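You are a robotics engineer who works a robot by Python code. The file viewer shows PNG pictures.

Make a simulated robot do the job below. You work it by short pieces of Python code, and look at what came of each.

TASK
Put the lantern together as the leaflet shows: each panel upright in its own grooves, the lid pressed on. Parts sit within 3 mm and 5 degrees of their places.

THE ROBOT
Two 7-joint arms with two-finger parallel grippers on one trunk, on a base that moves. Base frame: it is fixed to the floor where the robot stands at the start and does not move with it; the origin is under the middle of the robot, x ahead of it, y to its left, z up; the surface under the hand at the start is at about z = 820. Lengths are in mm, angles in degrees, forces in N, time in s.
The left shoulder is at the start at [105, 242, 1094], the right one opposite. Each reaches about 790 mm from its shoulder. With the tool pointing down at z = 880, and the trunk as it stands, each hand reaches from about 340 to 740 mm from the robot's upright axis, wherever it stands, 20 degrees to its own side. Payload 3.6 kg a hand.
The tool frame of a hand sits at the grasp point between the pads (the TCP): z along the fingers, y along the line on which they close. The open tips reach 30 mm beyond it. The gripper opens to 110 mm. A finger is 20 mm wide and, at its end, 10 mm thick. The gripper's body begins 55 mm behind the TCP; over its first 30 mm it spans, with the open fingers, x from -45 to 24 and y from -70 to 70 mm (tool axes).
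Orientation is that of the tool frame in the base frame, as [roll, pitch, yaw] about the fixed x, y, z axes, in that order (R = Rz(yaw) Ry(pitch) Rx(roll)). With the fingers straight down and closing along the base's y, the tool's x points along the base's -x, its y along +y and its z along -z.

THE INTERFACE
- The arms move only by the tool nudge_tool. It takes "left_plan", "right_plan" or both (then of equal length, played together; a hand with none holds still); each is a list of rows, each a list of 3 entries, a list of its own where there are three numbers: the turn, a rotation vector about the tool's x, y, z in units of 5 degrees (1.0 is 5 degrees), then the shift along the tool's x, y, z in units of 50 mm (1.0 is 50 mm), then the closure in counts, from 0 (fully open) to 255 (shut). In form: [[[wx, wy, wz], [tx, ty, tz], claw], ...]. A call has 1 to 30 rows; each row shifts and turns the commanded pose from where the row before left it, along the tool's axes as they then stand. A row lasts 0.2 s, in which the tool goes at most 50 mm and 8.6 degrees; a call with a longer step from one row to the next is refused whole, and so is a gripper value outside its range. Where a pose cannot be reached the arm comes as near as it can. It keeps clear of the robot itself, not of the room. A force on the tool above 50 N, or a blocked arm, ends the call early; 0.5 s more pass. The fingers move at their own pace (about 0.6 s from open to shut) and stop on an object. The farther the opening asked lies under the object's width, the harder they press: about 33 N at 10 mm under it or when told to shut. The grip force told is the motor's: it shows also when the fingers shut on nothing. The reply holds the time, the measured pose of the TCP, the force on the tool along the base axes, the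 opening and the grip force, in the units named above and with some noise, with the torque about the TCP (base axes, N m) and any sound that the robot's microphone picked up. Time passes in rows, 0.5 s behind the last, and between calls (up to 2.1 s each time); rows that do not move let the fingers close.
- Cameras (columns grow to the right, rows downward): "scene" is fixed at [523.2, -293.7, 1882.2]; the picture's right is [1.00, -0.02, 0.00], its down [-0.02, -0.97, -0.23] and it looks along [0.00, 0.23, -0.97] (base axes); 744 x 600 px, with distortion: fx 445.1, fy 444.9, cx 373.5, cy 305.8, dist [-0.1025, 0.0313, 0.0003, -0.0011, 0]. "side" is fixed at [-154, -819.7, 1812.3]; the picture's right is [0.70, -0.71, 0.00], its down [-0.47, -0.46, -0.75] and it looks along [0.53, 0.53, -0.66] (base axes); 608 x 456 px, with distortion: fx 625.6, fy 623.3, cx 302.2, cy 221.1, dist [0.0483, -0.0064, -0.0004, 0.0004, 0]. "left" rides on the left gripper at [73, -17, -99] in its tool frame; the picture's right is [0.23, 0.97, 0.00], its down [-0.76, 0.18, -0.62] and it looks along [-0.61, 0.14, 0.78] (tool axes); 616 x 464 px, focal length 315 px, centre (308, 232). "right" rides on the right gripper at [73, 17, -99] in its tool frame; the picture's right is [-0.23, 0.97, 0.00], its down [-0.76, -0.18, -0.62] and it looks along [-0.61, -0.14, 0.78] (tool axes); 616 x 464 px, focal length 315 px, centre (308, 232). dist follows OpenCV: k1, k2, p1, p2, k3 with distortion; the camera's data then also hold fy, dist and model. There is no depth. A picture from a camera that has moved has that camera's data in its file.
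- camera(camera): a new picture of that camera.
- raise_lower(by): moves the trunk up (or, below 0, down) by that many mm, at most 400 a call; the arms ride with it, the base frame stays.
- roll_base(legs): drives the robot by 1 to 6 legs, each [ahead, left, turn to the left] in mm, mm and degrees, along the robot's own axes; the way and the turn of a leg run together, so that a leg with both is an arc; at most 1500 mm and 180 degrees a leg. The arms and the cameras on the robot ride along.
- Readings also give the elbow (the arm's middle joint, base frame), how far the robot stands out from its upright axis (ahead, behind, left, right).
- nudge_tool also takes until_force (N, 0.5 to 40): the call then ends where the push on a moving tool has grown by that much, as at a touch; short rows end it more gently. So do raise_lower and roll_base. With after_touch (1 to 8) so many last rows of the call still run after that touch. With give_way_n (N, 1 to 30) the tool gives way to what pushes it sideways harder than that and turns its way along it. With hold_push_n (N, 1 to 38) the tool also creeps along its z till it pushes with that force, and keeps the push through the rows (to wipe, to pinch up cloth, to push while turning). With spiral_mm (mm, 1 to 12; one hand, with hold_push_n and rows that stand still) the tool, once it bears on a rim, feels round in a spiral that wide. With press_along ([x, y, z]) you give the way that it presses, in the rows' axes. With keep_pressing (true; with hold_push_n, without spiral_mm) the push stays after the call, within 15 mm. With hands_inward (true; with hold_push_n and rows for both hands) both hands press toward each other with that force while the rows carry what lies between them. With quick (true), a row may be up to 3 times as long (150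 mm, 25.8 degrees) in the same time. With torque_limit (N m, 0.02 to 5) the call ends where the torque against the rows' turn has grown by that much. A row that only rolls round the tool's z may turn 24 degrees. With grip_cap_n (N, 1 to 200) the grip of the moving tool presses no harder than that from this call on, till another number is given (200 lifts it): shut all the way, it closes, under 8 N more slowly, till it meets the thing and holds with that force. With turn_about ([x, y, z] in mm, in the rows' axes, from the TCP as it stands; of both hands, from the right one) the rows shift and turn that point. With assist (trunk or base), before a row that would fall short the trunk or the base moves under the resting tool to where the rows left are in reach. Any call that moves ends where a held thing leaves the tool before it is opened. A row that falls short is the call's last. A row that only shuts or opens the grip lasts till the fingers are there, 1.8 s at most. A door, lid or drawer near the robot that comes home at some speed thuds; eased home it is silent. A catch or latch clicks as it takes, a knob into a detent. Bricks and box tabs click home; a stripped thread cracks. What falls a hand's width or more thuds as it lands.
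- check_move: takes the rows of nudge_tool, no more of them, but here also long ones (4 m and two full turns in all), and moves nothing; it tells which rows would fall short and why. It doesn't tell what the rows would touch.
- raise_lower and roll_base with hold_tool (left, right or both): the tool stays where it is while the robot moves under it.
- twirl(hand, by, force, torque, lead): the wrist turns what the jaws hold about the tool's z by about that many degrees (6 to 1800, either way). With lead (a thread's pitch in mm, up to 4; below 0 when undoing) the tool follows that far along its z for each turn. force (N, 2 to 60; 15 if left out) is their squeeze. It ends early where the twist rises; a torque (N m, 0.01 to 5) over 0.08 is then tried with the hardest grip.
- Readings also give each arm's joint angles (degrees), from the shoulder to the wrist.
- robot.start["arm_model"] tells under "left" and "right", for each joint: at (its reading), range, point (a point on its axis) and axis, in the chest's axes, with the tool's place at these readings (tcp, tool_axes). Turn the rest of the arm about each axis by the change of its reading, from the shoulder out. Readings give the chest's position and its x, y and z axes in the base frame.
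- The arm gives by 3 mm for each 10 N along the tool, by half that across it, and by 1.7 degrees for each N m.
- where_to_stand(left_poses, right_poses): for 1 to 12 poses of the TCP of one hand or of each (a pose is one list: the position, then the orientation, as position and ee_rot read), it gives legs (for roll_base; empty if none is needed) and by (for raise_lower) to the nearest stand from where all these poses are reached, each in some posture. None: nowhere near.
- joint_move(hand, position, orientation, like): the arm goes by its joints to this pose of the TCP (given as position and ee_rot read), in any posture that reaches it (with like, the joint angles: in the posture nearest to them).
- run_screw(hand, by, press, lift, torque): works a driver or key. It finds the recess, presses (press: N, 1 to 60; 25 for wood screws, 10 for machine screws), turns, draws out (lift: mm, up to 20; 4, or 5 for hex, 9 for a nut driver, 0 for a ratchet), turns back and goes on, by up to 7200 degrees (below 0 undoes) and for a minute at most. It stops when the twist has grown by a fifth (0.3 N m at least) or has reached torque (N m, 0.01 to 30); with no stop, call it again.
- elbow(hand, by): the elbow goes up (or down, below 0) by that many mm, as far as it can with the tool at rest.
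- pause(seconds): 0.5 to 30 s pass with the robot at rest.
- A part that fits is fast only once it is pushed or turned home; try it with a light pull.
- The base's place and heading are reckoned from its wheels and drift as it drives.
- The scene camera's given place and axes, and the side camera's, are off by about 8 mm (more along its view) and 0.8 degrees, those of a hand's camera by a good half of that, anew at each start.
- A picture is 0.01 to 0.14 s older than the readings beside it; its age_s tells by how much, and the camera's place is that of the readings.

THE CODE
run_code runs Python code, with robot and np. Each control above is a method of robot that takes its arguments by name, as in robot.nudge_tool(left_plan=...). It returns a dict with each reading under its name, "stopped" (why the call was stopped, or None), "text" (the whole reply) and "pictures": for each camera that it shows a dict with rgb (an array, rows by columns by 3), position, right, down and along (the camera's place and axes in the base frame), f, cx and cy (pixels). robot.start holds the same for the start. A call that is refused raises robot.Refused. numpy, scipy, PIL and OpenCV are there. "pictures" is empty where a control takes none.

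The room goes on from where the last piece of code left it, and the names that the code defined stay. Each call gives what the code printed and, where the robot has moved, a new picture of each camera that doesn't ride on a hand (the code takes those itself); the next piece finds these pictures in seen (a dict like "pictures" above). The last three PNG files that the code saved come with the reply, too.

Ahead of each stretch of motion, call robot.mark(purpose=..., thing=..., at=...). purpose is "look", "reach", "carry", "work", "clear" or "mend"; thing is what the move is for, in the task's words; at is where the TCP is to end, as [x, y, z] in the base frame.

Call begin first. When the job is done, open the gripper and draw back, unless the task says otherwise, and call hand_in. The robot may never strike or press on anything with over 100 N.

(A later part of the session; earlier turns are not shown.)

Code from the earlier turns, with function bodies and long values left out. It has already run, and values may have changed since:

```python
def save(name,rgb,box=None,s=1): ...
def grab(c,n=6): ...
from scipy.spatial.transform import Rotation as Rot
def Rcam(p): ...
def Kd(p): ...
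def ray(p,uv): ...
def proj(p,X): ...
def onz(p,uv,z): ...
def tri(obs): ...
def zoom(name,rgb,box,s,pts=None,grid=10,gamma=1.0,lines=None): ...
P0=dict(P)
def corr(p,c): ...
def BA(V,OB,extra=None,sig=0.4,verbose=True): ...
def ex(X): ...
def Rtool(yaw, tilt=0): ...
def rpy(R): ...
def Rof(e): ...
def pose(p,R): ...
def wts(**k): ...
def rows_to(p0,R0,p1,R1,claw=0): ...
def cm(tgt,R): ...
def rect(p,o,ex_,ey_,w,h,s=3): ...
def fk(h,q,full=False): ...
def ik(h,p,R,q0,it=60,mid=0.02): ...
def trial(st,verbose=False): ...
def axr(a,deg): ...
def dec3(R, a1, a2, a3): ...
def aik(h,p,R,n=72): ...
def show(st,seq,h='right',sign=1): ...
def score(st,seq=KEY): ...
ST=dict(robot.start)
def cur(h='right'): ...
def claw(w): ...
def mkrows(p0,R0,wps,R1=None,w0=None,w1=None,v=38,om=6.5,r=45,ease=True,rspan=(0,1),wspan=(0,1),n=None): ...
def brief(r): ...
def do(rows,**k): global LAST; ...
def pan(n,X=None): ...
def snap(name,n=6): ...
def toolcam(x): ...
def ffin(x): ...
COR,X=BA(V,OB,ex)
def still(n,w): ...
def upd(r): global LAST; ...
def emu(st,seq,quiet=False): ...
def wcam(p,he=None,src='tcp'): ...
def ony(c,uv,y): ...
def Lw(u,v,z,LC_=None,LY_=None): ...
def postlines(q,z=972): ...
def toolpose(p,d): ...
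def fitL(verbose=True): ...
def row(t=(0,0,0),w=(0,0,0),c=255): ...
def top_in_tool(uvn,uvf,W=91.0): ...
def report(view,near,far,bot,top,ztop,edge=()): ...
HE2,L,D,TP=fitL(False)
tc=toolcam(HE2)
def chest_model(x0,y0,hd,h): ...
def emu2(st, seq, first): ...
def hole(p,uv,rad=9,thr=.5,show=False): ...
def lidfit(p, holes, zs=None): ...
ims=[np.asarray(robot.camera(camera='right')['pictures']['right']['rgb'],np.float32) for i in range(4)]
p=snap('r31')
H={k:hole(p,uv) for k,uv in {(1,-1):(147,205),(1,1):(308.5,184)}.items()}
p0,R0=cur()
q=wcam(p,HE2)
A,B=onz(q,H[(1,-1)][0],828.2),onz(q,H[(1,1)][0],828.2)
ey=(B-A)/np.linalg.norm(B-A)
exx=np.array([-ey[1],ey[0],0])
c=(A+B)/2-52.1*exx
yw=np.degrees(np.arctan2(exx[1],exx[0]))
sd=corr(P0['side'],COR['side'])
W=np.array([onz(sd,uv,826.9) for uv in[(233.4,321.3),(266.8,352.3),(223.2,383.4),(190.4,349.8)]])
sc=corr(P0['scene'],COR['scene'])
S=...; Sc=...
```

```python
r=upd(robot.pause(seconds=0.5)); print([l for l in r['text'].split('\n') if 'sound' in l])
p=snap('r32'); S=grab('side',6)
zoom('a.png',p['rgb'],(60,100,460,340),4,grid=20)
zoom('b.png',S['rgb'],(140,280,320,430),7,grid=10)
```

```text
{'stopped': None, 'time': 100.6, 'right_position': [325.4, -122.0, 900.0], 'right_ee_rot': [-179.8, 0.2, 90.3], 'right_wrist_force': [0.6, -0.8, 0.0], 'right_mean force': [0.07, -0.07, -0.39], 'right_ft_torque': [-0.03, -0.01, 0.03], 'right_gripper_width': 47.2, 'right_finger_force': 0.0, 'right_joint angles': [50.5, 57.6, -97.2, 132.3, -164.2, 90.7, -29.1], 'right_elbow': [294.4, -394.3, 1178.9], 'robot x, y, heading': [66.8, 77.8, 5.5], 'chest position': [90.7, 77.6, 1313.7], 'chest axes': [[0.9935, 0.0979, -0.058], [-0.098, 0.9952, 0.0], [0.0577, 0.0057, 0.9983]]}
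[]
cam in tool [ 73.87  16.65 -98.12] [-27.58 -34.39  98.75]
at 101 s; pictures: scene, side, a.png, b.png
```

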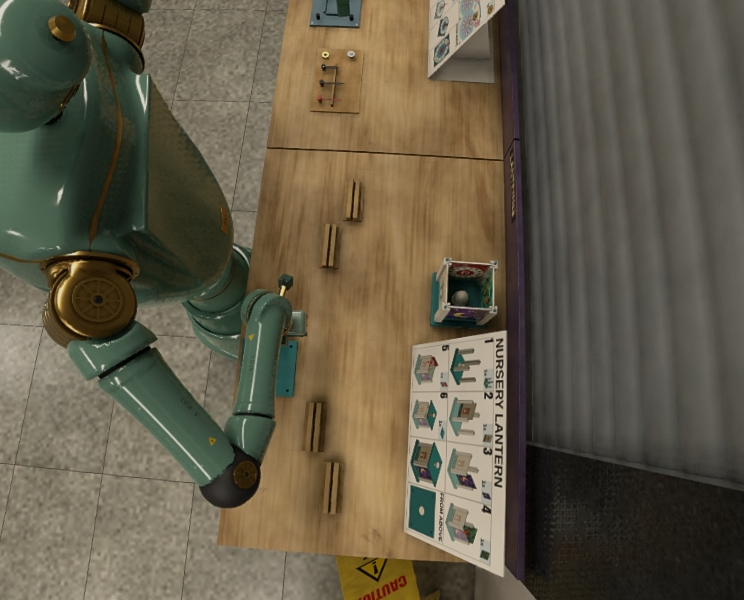

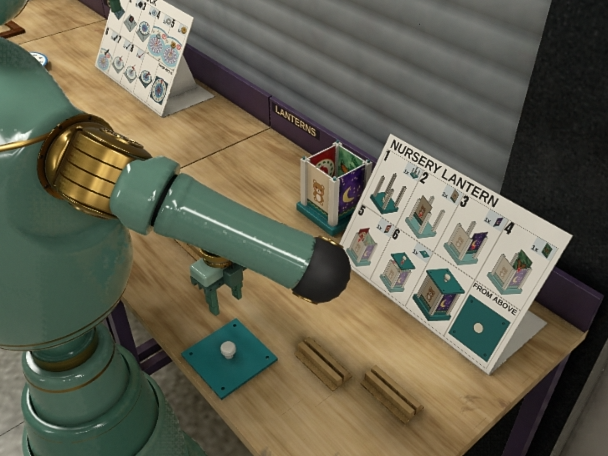

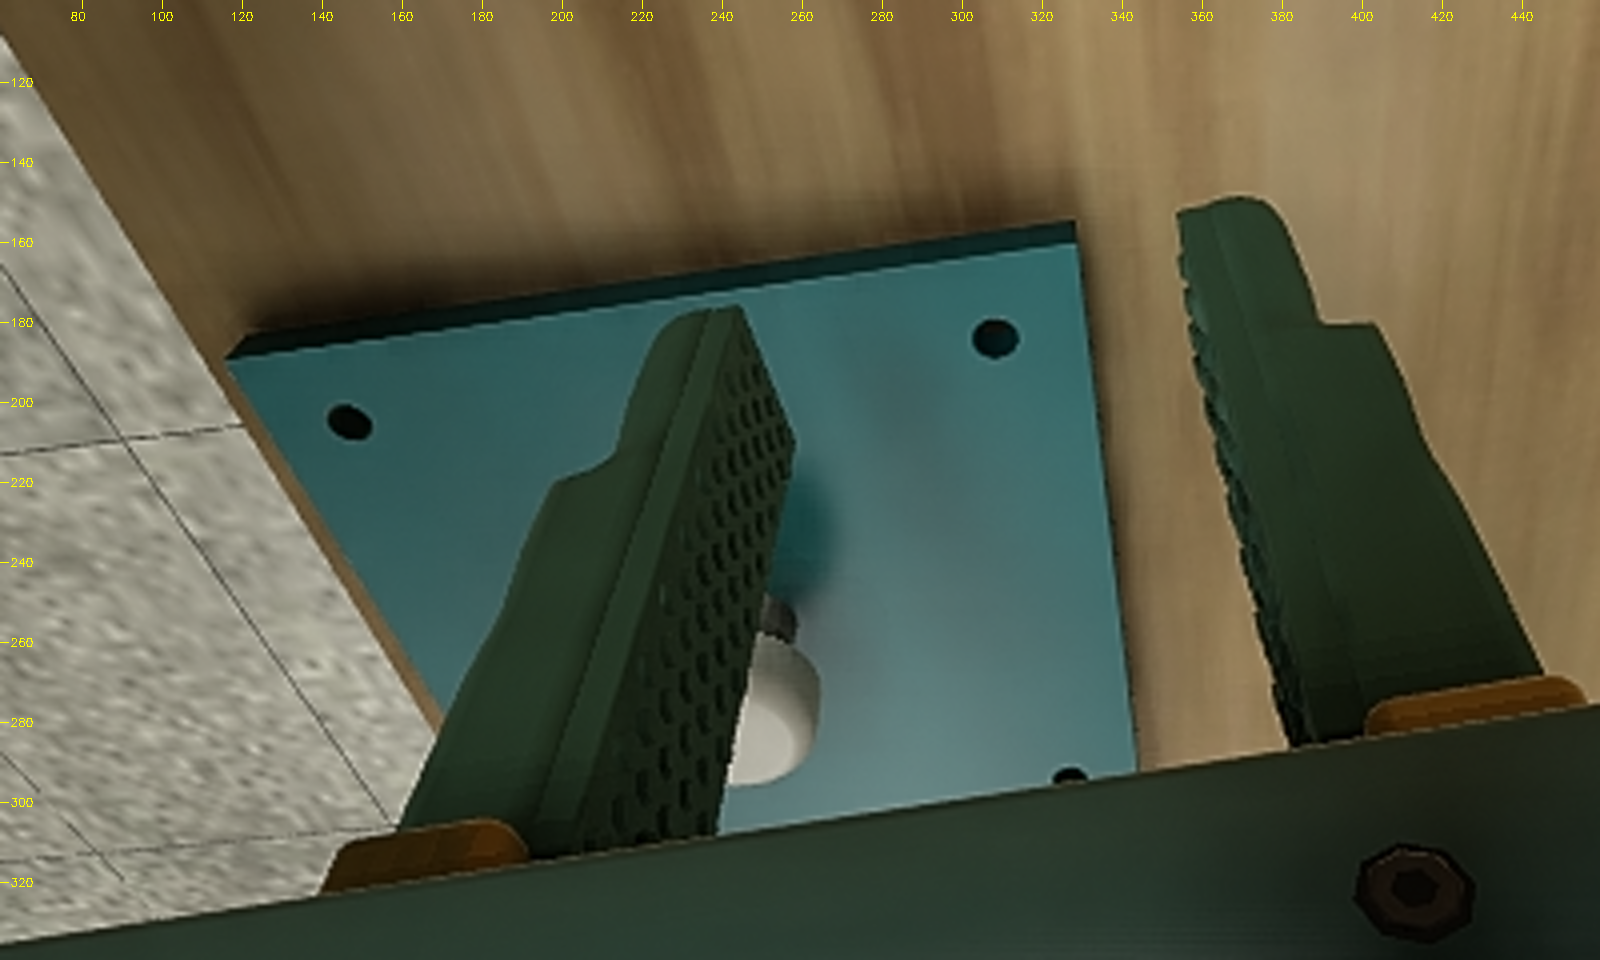

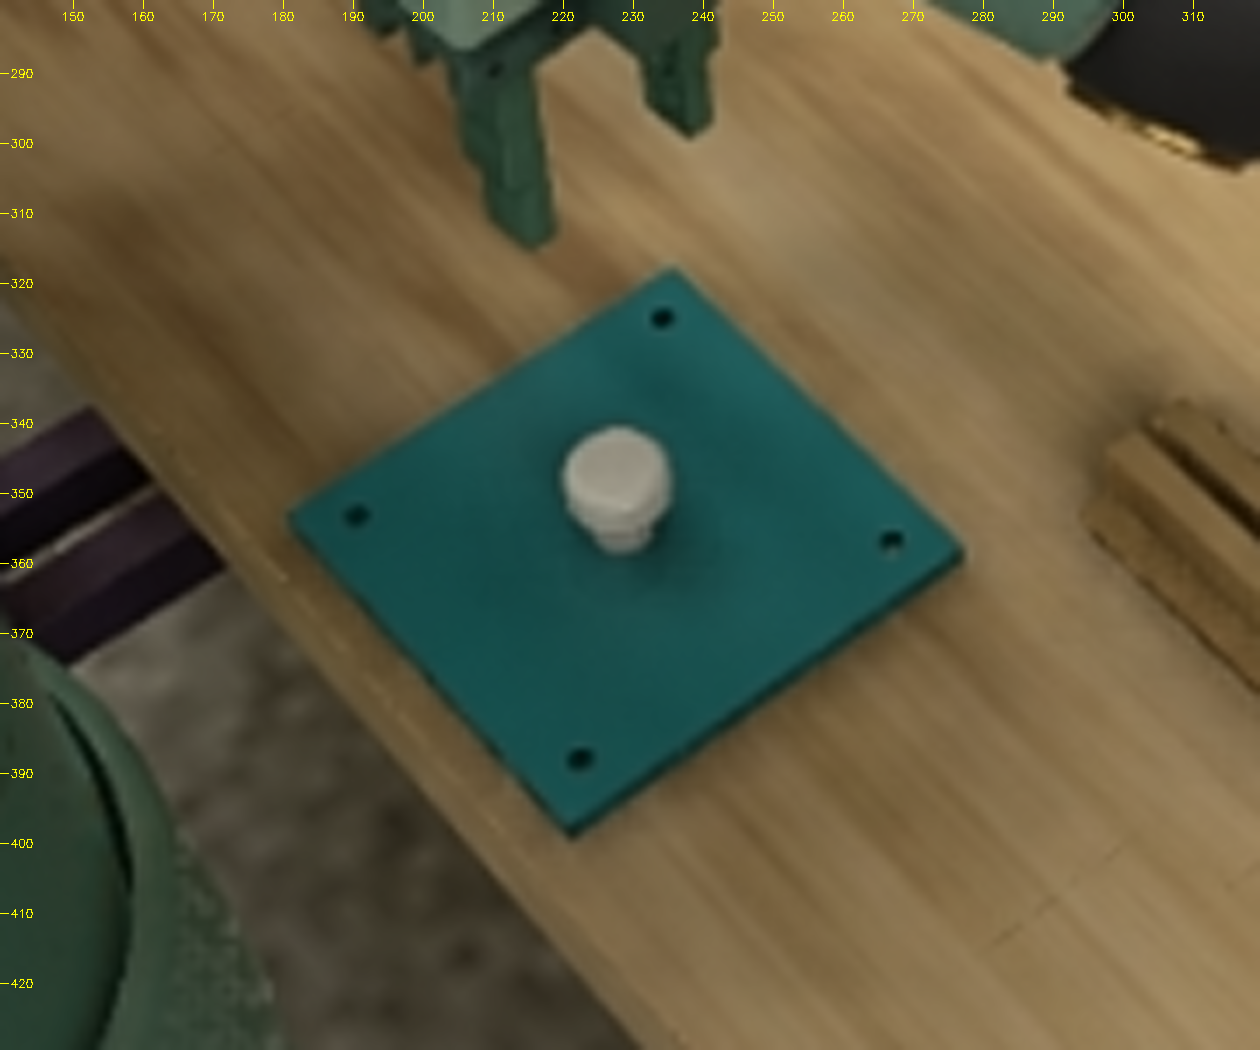

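```python
H={k:hole(p,uv) for k,uv in {(1,-1):(147,205),(1,1):(308.5,184)}.items()}
p0,R0=cur(); q=wcam(p,HE2)
A,B=onz(q,H[(1,-1)][0],828.5),onz(q,H[(1,1)][0],828.5)
ey=(B-A)/np.linalg.norm(B-A); exx=np.array([-ey[1],ey[0],0]); c=(A+B)/2-52.1*exx; yw=np.degrees(np.arctan2(exx[1],exx[0])); print(c,yw,np.linalg.norm(A-B))
b=ST['robot x, y, heading']
def ride(st):
    Rz=Rot.from_euler('z',st[2]-b[2],degrees=True).as_matrix(); return np.array([st[0],st[1],0])+Rz@(p0-[b[0],b[1],0])
for st in [(28,28,0),(12,35,0),(10,50,-2),(20,50,-4),(0,45,1)]:
    print(st,ride(st).round(),score((*st,218),[('a',c+[0,0,71],yw),('a',c+[0,0,33],yw)]).round(),emu2(st,[(c+[0,0,65],yw),(c+[0,0,31],yw),(c+[0,0,60],yw),((330,-210,960),75),((420,-260,1050),55)],[])[:170])
```

```text
[ 266.41090643 -195.32071027  828.5       ] 85.88218468308773 104.51532371147053
(28, 28, 0) [ 266. -196.  900.] [11. 11.] every row is in reach
(12, 35, 0) [ 250. -189.  900.] [13. 15.] every row is in reach
(10, 50, -2) [ 240. -182.  900.] [15. 17.] every row is in reach
(20, 50, -4) [ 242. -190.  900.] [15. 16.] every row is in reach
(0, 45, 1) [ 242. -174.  900.] [15. 17.] every row is in reach
at 101 s; pictures: scene, side
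```

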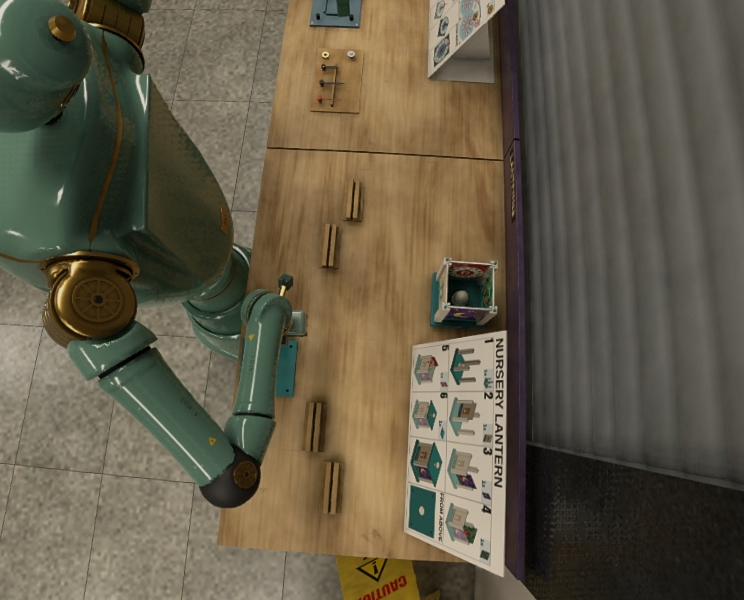

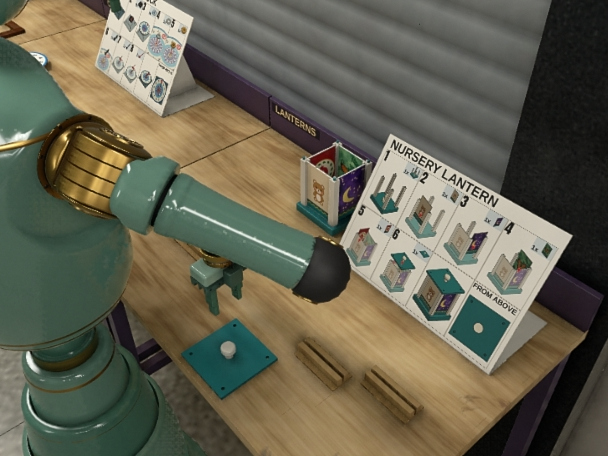

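```python
robot.mark(purpose='mend',thing='lid',at=[258,-189,900])
r=upd(robot.roll_base(legs=[[-51,-42,-5]]))
p=snap('r33'); q=wcam(p,HE2)
pts=proj(q,[c+52.1*(a*exx+b_*ey) for a,b_ in[(1,-1),(1,1),(-1,1),(-1,-1)]]); print(pts)
zoom('a.png',p['rgb'],(100,0,520,310),3,grid=20,pts=pts)
```

```text
{'stopped': None, 'time': 102.3, 'right_position': [257.3, -188.2, 898.4], 'right_ee_rot': [180.0, 0.1, 85.3], 'right_wrist_force': [-0.4, 0.5, 0.6], 'right_ft_torque': [-0.01, -0.02, 0.01], 'right_gripper_width': 47.2, 'right_finger_force': 0.0, 'right_joint angles': [50.5, 57.9, -97.1, 132.4, -164.2, 90.5, -29.1], 'right_elbow': [202.4, -454.7, 1179.9], 'robot x, y, heading': [20.7, 30.3, 0.5], 'chest position': [42.0, 32.0, 1314.3], 'chest axes': [[0.9982, 0.0111, -0.0585], [-0.0111, 0.9999, -0.0003], [0.0585, 0.0009, 0.9983]]}
cam in tool [ 73.27  17.04 -99.13] [-27.35 -34.46  98.76]
[[195.97182494  79.39549835]
 [415.22442113  18.88241829]
 [419.31825301 209.21731524]
 [264.28845209 238.52056753]]
at 102 s; pictures: scene, side, a.png
```

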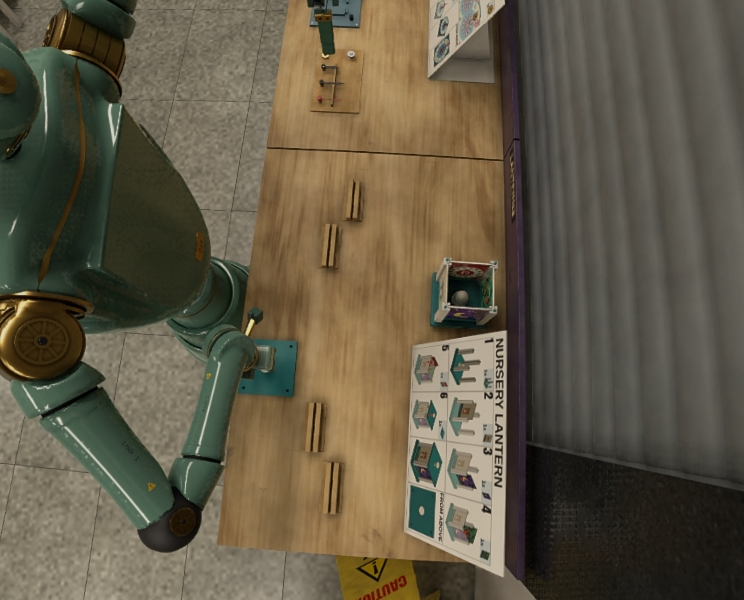

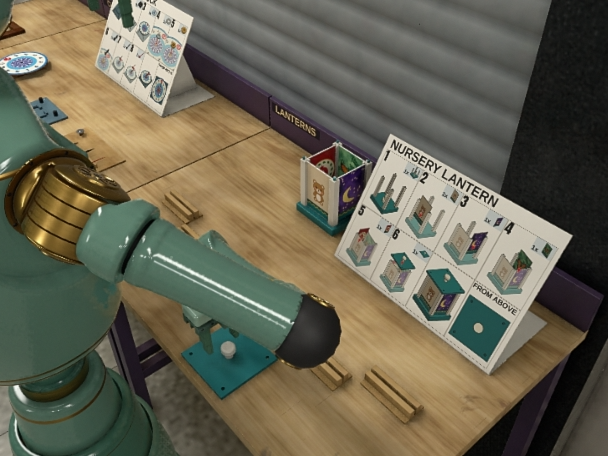

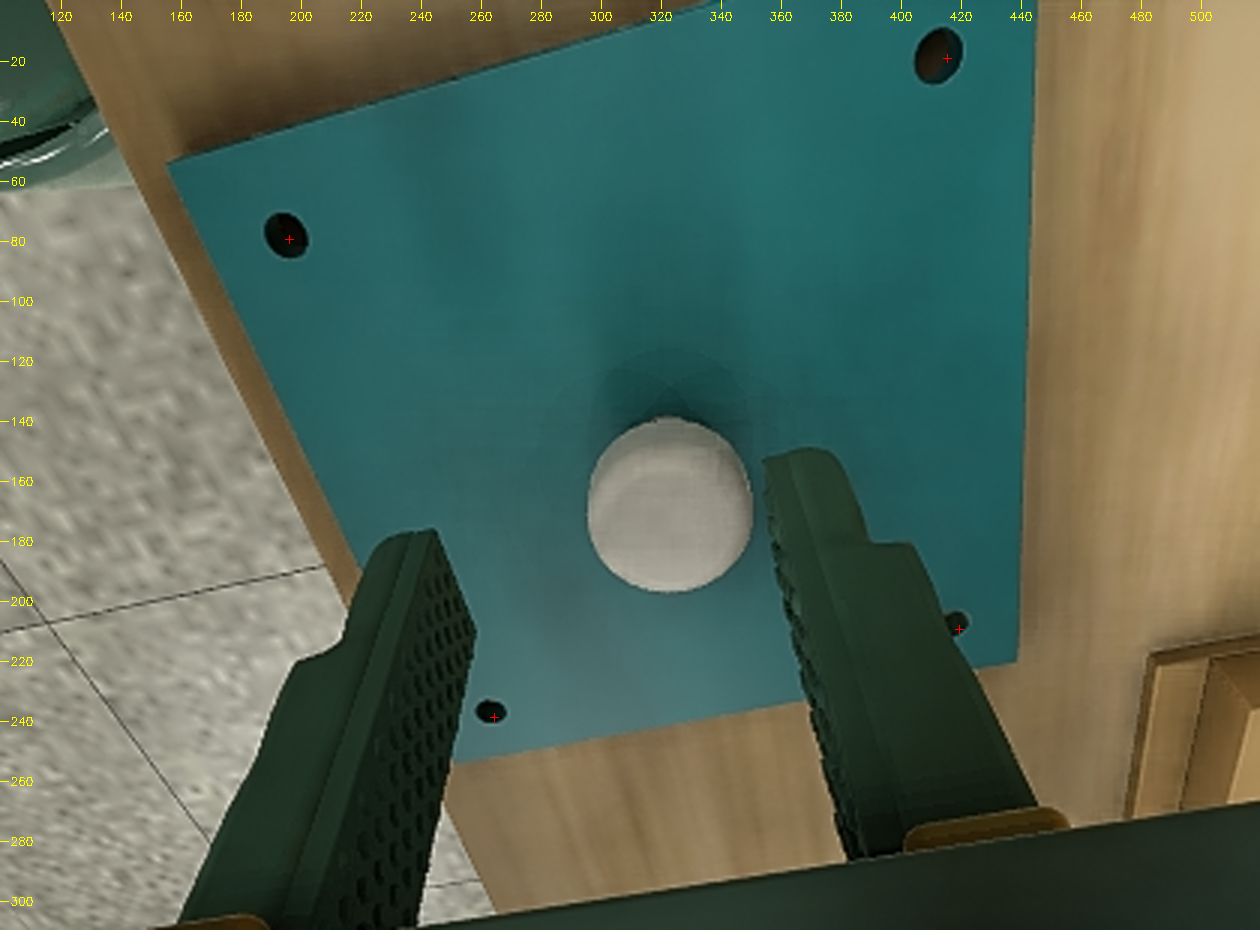

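```python
H={k:hole(p,uv,rd)[0] for k,(uv,rd) in {(1,-1):((195,78),11),(1,1):((412.5,18),13),(-1,-1):((263.3,236.7),7)}.items()}; H[(-1,1)]=np.array([417.9,207.2]); print(H)
x,e=lidfit(p,H); print(x.round(2),e)
p0,R0=cur(); Rl_=R0@Rot.from_rotvec(x[3:],degrees=True).as_matrix(); c=p0+R0@x[:3]; yw=np.degrees(np.arctan2(Rl_[1,0],Rl_[0,0])); print(c,yw)
tgt=c+[0,0,34]
rows=mkrows(p0,R0,[[tgt[0],tgt[1],p0[2]-10],tgt],Rtool(yw),47,42,n=5,r=10)+still(2,36)
ck=robot.check_move(right_plan=rows)['text']; print(len(rows),ck)
if 'every row' in ck and abs(c[2]-828)<4:
    robot.mark(purpose='reach',thing='lid',at=[float(v) for v in tgt])
    r=do(rows); p=snap('r34',3); print(tgt)
    zoom('a.png',p['rgb'],(80,0,520,310),3,grid=20)
    pts=proj(tc,[[52.1*a,52.1*b_,34] for a,b_ in[(1,-1),(1,1),(-1,1)]])
    H={k:hole(p,uv,rd)[0] for k,uv,rd in zip([(1,-1),(1,1),(-1,1)],pts,(15,18,10))}; x,e=lidfit(p,H); print(H,x.round(2),e)
```

```text
{(1, -1): array([194.94313085,  78.06776698]), (1, 1): array([412.28344192,  18.23696964]), (-1, -1): array([263.10932651, 236.75015518]), (-1, 1): array([417.9, 207.2])}
[-5.85  8.89 71.55 -0.    0.1  -0.61] 0.7526331257436688
[ 265.66949913 -194.8810342   826.85946858] 85.91171611930302
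7 every row is in reach
{'stopped': None, 'time': 104.2, 'right_position': [265.5, -195.3, 861.5], 'right_ee_rot': [-179.9, 0.2, 85.8], 'right_wrist_force': [0.6, 0.4, -0.4], 'right_mean force': [-0.2, 0.15, -0.36], 'right_ft_torque': [0.01, -0.04, -0.02], 'right_gripper_width': 35.2, 'right_finger_force': 0.1, 'right_joint angles': [47.2, 56.1, -97.2, 124.7, -163.7, 84.1, -30.2], 'right_elbow': [203.4, -453.4, 1167.5], "right joints allow a turn about the tool's z of": [200.0, -180.0], 'robot x, y, heading': [20.7, 30.4, 0.5], 'chest position': [41.6, 31.7, 1314.4], 'chest axes': [[0.9983, 0.0111, -0.058], [-0.0111, 0.9999, 0.0], [0.058, 0.0007, 0.9983]]}
['left_mean force: [0.12, -0.05, -0.38]', 'right_mean force: [-0.2, 0.15, -0.36]', "right joints allow a turn about the tool's z of: [200.0, -180.0]"]
cam in tool [ 74.87  17.67 -97.49] [-27.41 -34.59  98.7 ]
[ 265.66949913 -194.8810342   860.85946858]
{(1, -1): array([140.81197698,  90.44612241]), (1, 1): array([416.03475784,  17.36250044]), (-1, 1): array([418.40550759, 242.41559552])} [-4.000e-02  1.000e-02  3.371e+01  6.000e-02  1.000e-01 -0.000e+00] 0.22723170498394846
at 104 s; pictures: scene, side, a.png
```

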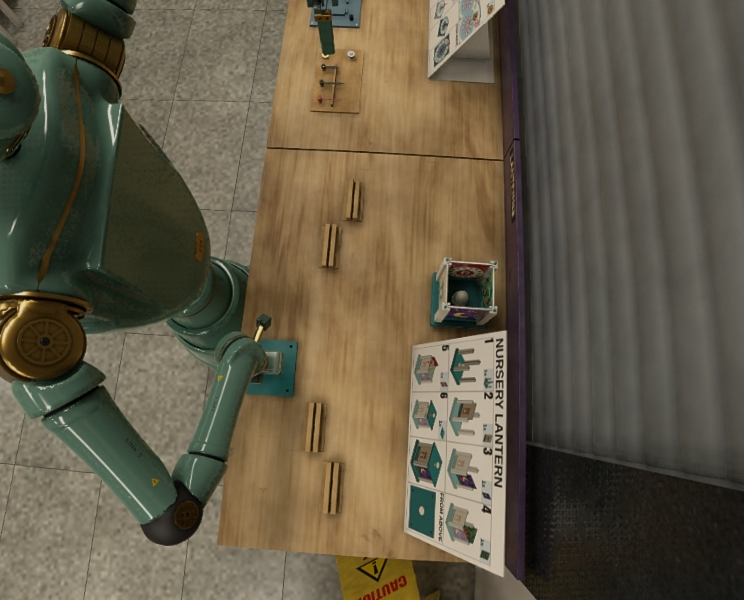

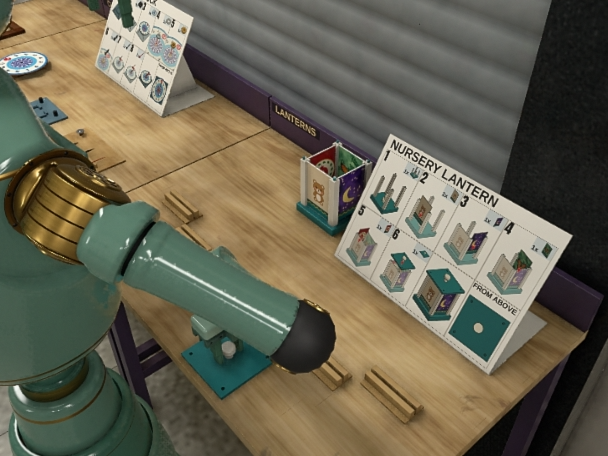

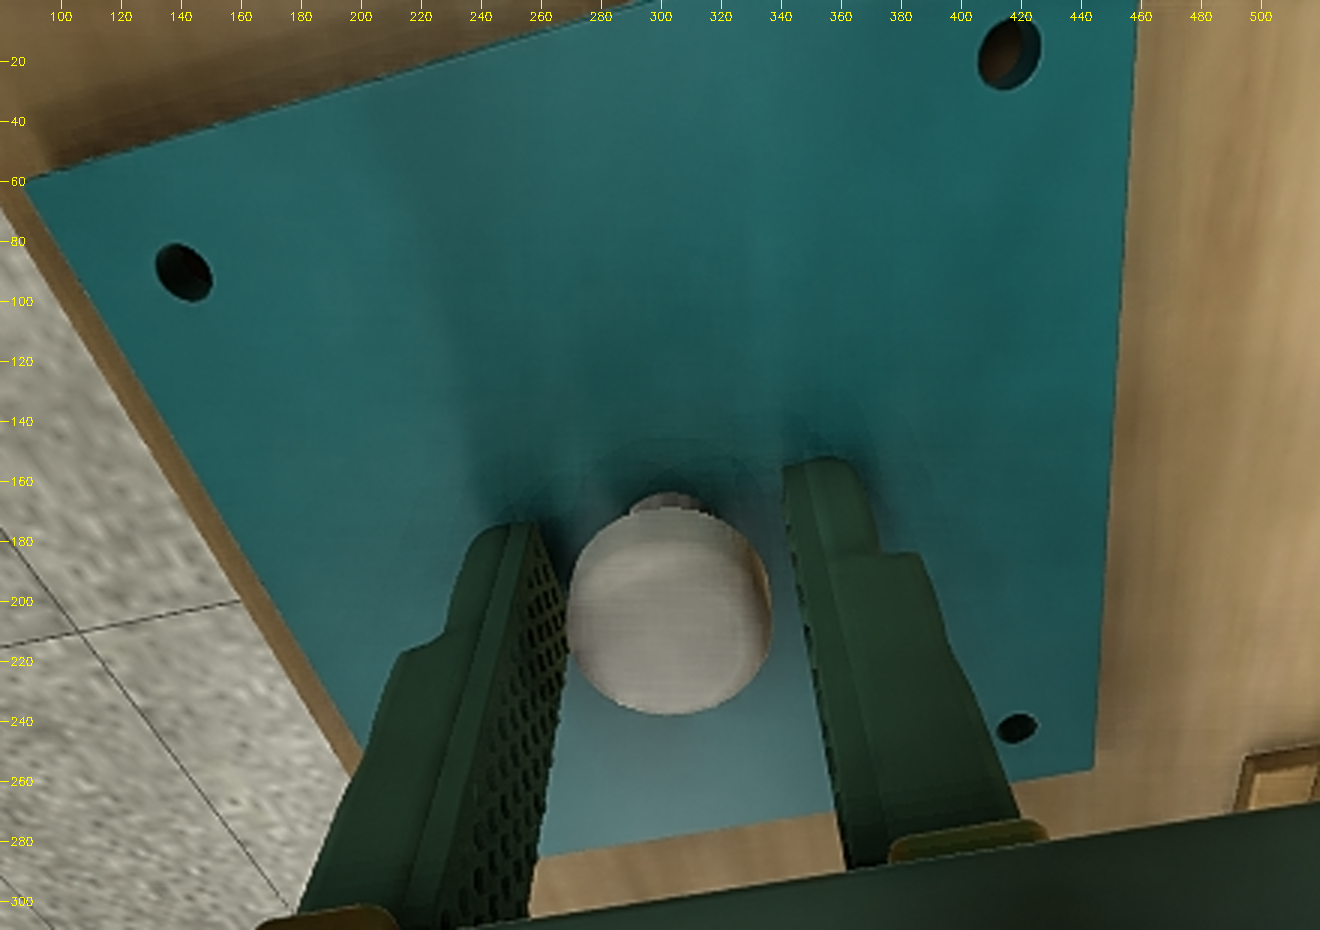

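```python
r=do(still(1,20)+still(1,0))
p=snap('r35',3)
def lid_in_tool(p,z=34):
    pts=proj(tc,[[52.1*a,52.1*b_,z] for a,b_ in[(1,-1),(1,1),(-1,1)]])
    H={k:hole(p,uv,rd)[0] for k,uv,rd in zip([(1,-1),(1,1),(-1,1)],pts,(15,18,10))}; x,e=lidfit(p,H); print({k:v.round(2) for k,v in H.items()},x.round(2),round(e,2)); return x,H
x,H=lid_in_tool(p)
if 18<r['right_gripper_width']<30:
    p0,R0=cur()
    rows=[row((0,0,-3)),row((0,0,-9))]; p1=p0+R0@np.array([0,0,-12.])
    rows+=mkrows(p1,R0,[p1+[2,0,45],[350,-235,985],[429,-292,1045]],Rtool(55),0,0,v=30,r=40,rspan=(.15,1))
    ck=robot.check_move(right_plan=rows)['text']; print(len(rows),ck)
    if 'every row' in ck:
        robot.mark(purpose='carry',thing='lid',at=[727,-46,1014])
        r=do(rows); p=snap('r36',3); x,H=lid_in_tool(p)
zoom('a.png',p['rgb'],(0,0,616,464),2,grid=20)
```

```text
{'stopped': None, 'time': 105.0, 'right_position': [265.5, -195.2, 861.2], 'right_ee_rot': [-179.8, 0.2, 85.8], 'right_wrist_force': [0.3, -0.8, -0.9], 'right_mean force': [-0.11, -0.08, 0.4], 'right_ft_torque': [0.01, -0.02, 0.02], 'right_gripper_width': 26.5, 'right_finger_force': 32.4, 'right_joint angles': [47.3, 56.0, -97.1, 124.6, -163.5, 84.1, -30.3], 'right_elbow': [203.4, -453.4, 1167.5], "right joints allow a turn about the tool's z of": [200.0, -180.0], 'robot x, y, heading': [20.7, 30.4, 0.5], 'chest position': [41.6, 31.7, 1314.3], 'chest axes': [[0.9982, 0.0111, -0.0581], [-0.0111, 0.9999, 0.0], [0.0581, 0.0006, 0.9983]]}
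['left_mean force: [-0.23, 0.23, 0.29]', 'right_mean force: [-0.11, -0.08, 0.4]', "right joints allow a turn about the tool's z of: [200.0, -180.0]"]
cam in tool [ 75.19  17.87 -98.83] [-27.39 -34.63  98.78]
{(1, -1): array([140.47,  90.33]), (1, 1): array([416.36,  16.95]), (-1, 1): array([418.72, 242.56])} [ 8.000e-02  7.000e-02  3.343e+01  5.000e-02  9.000e-02 -2.000e-02] 0.19
13 every row is in reach
{'stopped': None, 'time': 108.3, 'right_position': [426.8, -290.7, 1046.9], 'right_ee_rot': [-180.0, -0.3, 55.0], 'right_wrist_force': [0.4, 0.9, -1.2], 'right_ft_torque': [0.0, 0.02, 0.02], 'right_gripper_width': 26.5, 'right_finger_force': 32.6, 'right_joint angles': [71.6, 66.3, -78.1, 113.3, -133.5, 103.6, -40.3], 'right_elbow': [207.4, -481.9, 1263.3], "right joints allow a turn about the tool's z of": [230.0, -140.0], 'robot x, y, heading': [20.7, 30.4, 0.5], 'chest position': [41.5, 31.6, 1314.4], 'chest axes': [[0.9983, 0.0111, -0.058], [-0.0111, 0.9999, 0.0001], [0.058, 0.0005, 0.9983]]}
["right joints allow a turn about the tool's z of: [230.0, -140.0]"]
cam in tool [ 73.23  15.98 -98.32] [-27.37 -34.52  98.76]
{(1, -1): array([140.63,  90.24]), (1, 1): array([416.33,  17.13]), (-1, 1): array([418.88, 242.62])} [ 5.000e-02  8.000e-02  3.347e+01  2.000e-02  4.000e-02 -1.000e-02] 0.06
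at 108 s; pictures: scene, side, a.png
```

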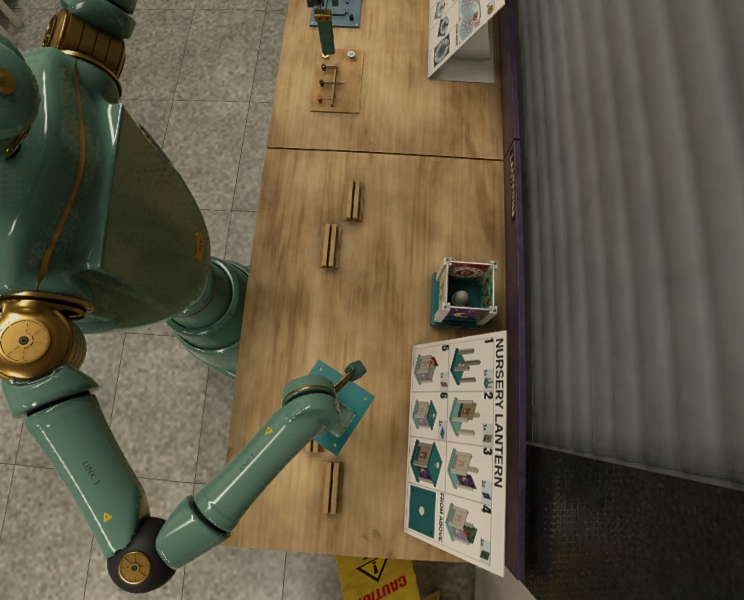

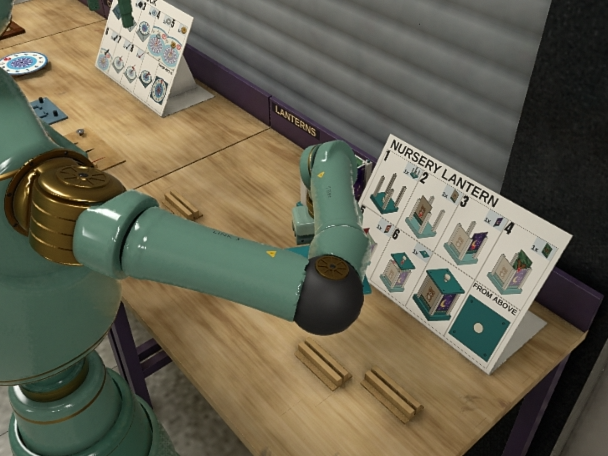

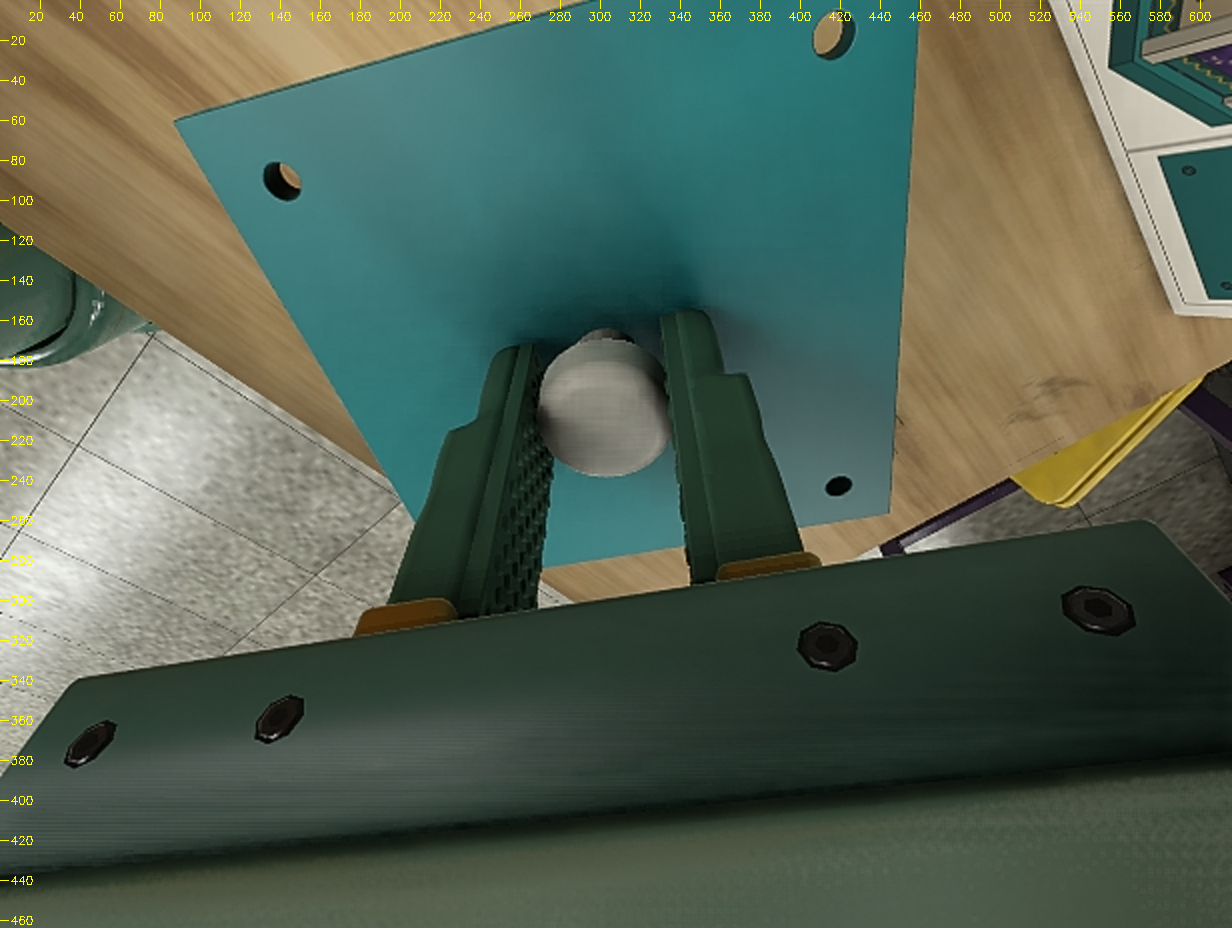

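```python
r=upd(robot.roll_base(legs=[[54.5,27,29.5]]))
p=snap('r37'); q=wcam(p,HE2); LC=np.r_[L[:2],0]; LY=L[2]
zoom('a.png',p['rgb'],(400,0,616,300),5,grid=10,lines=postlines(q,974.3))
```

```text
{'stopped': None, 'time': 110.3, 'right_position': [576.4, -12.4, 1046.2], 'right_ee_rot': [-180.0, -0.3, 84.1], 'right_wrist_force': [0.1, 0.2, -0.9], 'right_ft_torque': [0.0, -0.01, 0.01], 'right_gripper_width': 26.5, 'right_finger_force': 32.2, 'right_joint angles': [71.6, 66.3, -78.1, 113.3, -133.5, 103.6, -40.2], 'right_elbow': [481.1, -287.1, 1263.9], 'robot x, y, heading': [64.6, 70.8, 29.8], 'chest position': [82.4, 81.0, 1312.7], 'chest axes': [[0.8664, 0.496, -0.0578], [-0.4968, 0.8679, 0.0003], [0.0503, 0.0285, 0.9983]]}
cam in tool [ 73.88  17.25 -99.21] [-27.41 -34.57  98.74]
at 110 s; pictures: scene, side, a.png
```

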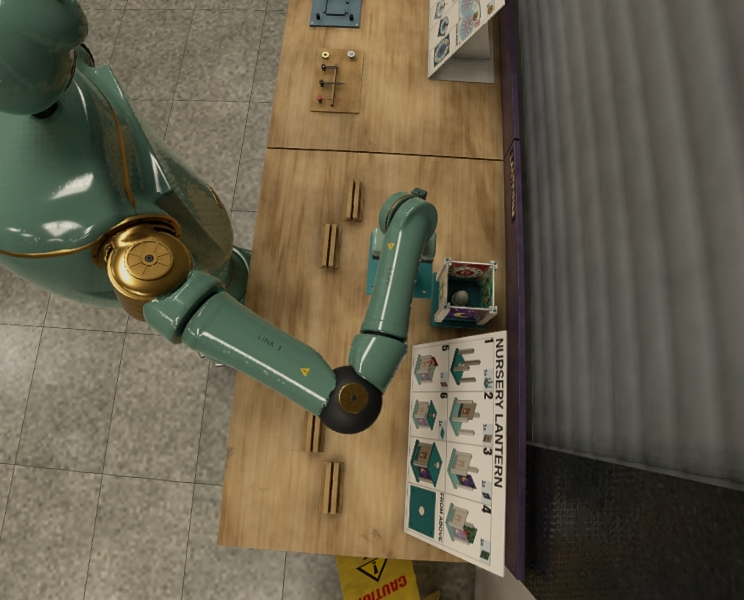

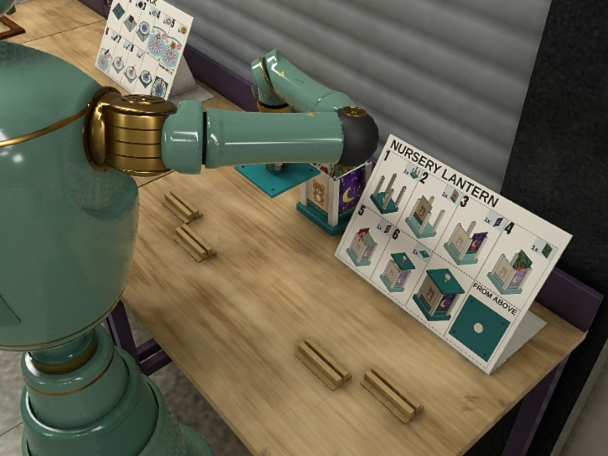

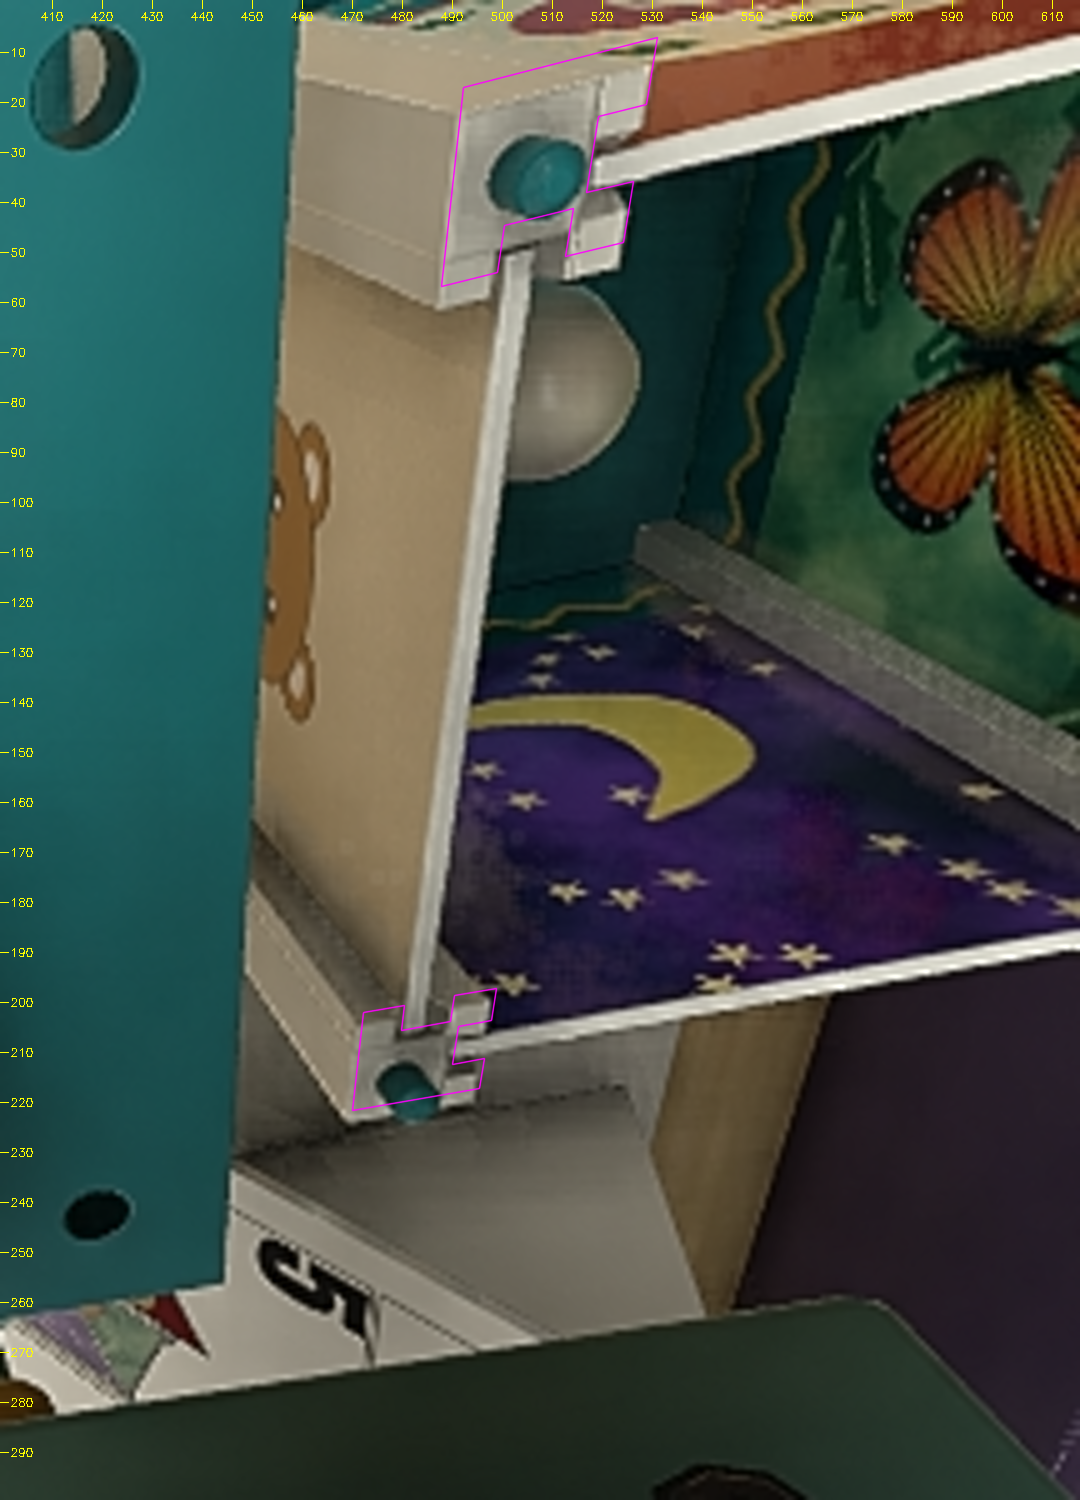

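```python
A,B=onz(q,(507,34.8),977.5),onz(q,(481.3,218),977.5); print(A,B,np.linalg.norm(A-B))
ev=(A-B)/np.linalg.norm(A-B); eu=np.array([ev[1],-ev[0],0]); LC=(A+B)/2+52.1*eu; LC[2]=0; LY=np.degrees(np.arctan2(eu[1],eu[0])); print(LC,LY)
p0,R0=cur(); tgt=Lw(-34,12,1033)
rows=mkrows(p0,R0,[tgt],Rtool(LY+90),0,0,v=26)+still(1,0)
ck=robot.check_move(right_plan=rows)['text']; print(len(rows),ck)
if 'every row' in ck:
    r=do(rows); p=snap('r38'); q=wcam(p,HE2); print(tgt)
    zoom('a.png',p['rgb'],(400,0,560,270),5,grid=10,lines=postlines(q,974.3))
    zoom('b.png',p['rgb'],(445,0,525,70),14,grid=5)
    zoom('c.png',p['rgb'],(435,200,505,260),16,grid=5)
```

```text
[679.97325761   8.70008694 977.5       ] [669.33998176 -94.64852372 977.5       ] 103.89418598824489
[726.48302907 -48.30650591   0.        ] -5.8743470275277545
8 every row is in reach
{'stopped': None, 'time': 112.3, 'right_position': [693.7, -34.0, 1034.1], 'right_ee_rot': [-180.0, -0.3, 84.1], 'right_wrist_force': [0.8, 0.2, -0.1], 'right_ft_torque': [0.02, -0.03, 0.01], 'right_gripper_width': 26.5, 'right_finger_force': 32.4, 'right_joint angles': [74.9, 58.5, -79.1, 82.8, -129.9, 100.8, -61.7], 'right_elbow': [498.5, -247.8, 1259.7], "right joints allow a turn about the tool's z of": [250.0, -110.0], 'robot x, y, heading': [64.5, 70.7, 29.7], 'chest position': [82.6, 81.4, 1312.7], 'chest axes': [[0.8668, 0.4953, -0.0583], [-0.4961, 0.8683, 0.0], [0.0506, 0.0289, 0.9983]]}
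["right joints allow a turn about the tool's z of: [250.0, -110.0]"]
cam in tool [ 74.42  15.69 -98.51] [-27.43 -34.48  98.78]
[ 693.88973793  -32.88971727 1033.        ]
at 112 s; pictures: scene, side, a.png, b.png, c.png
```

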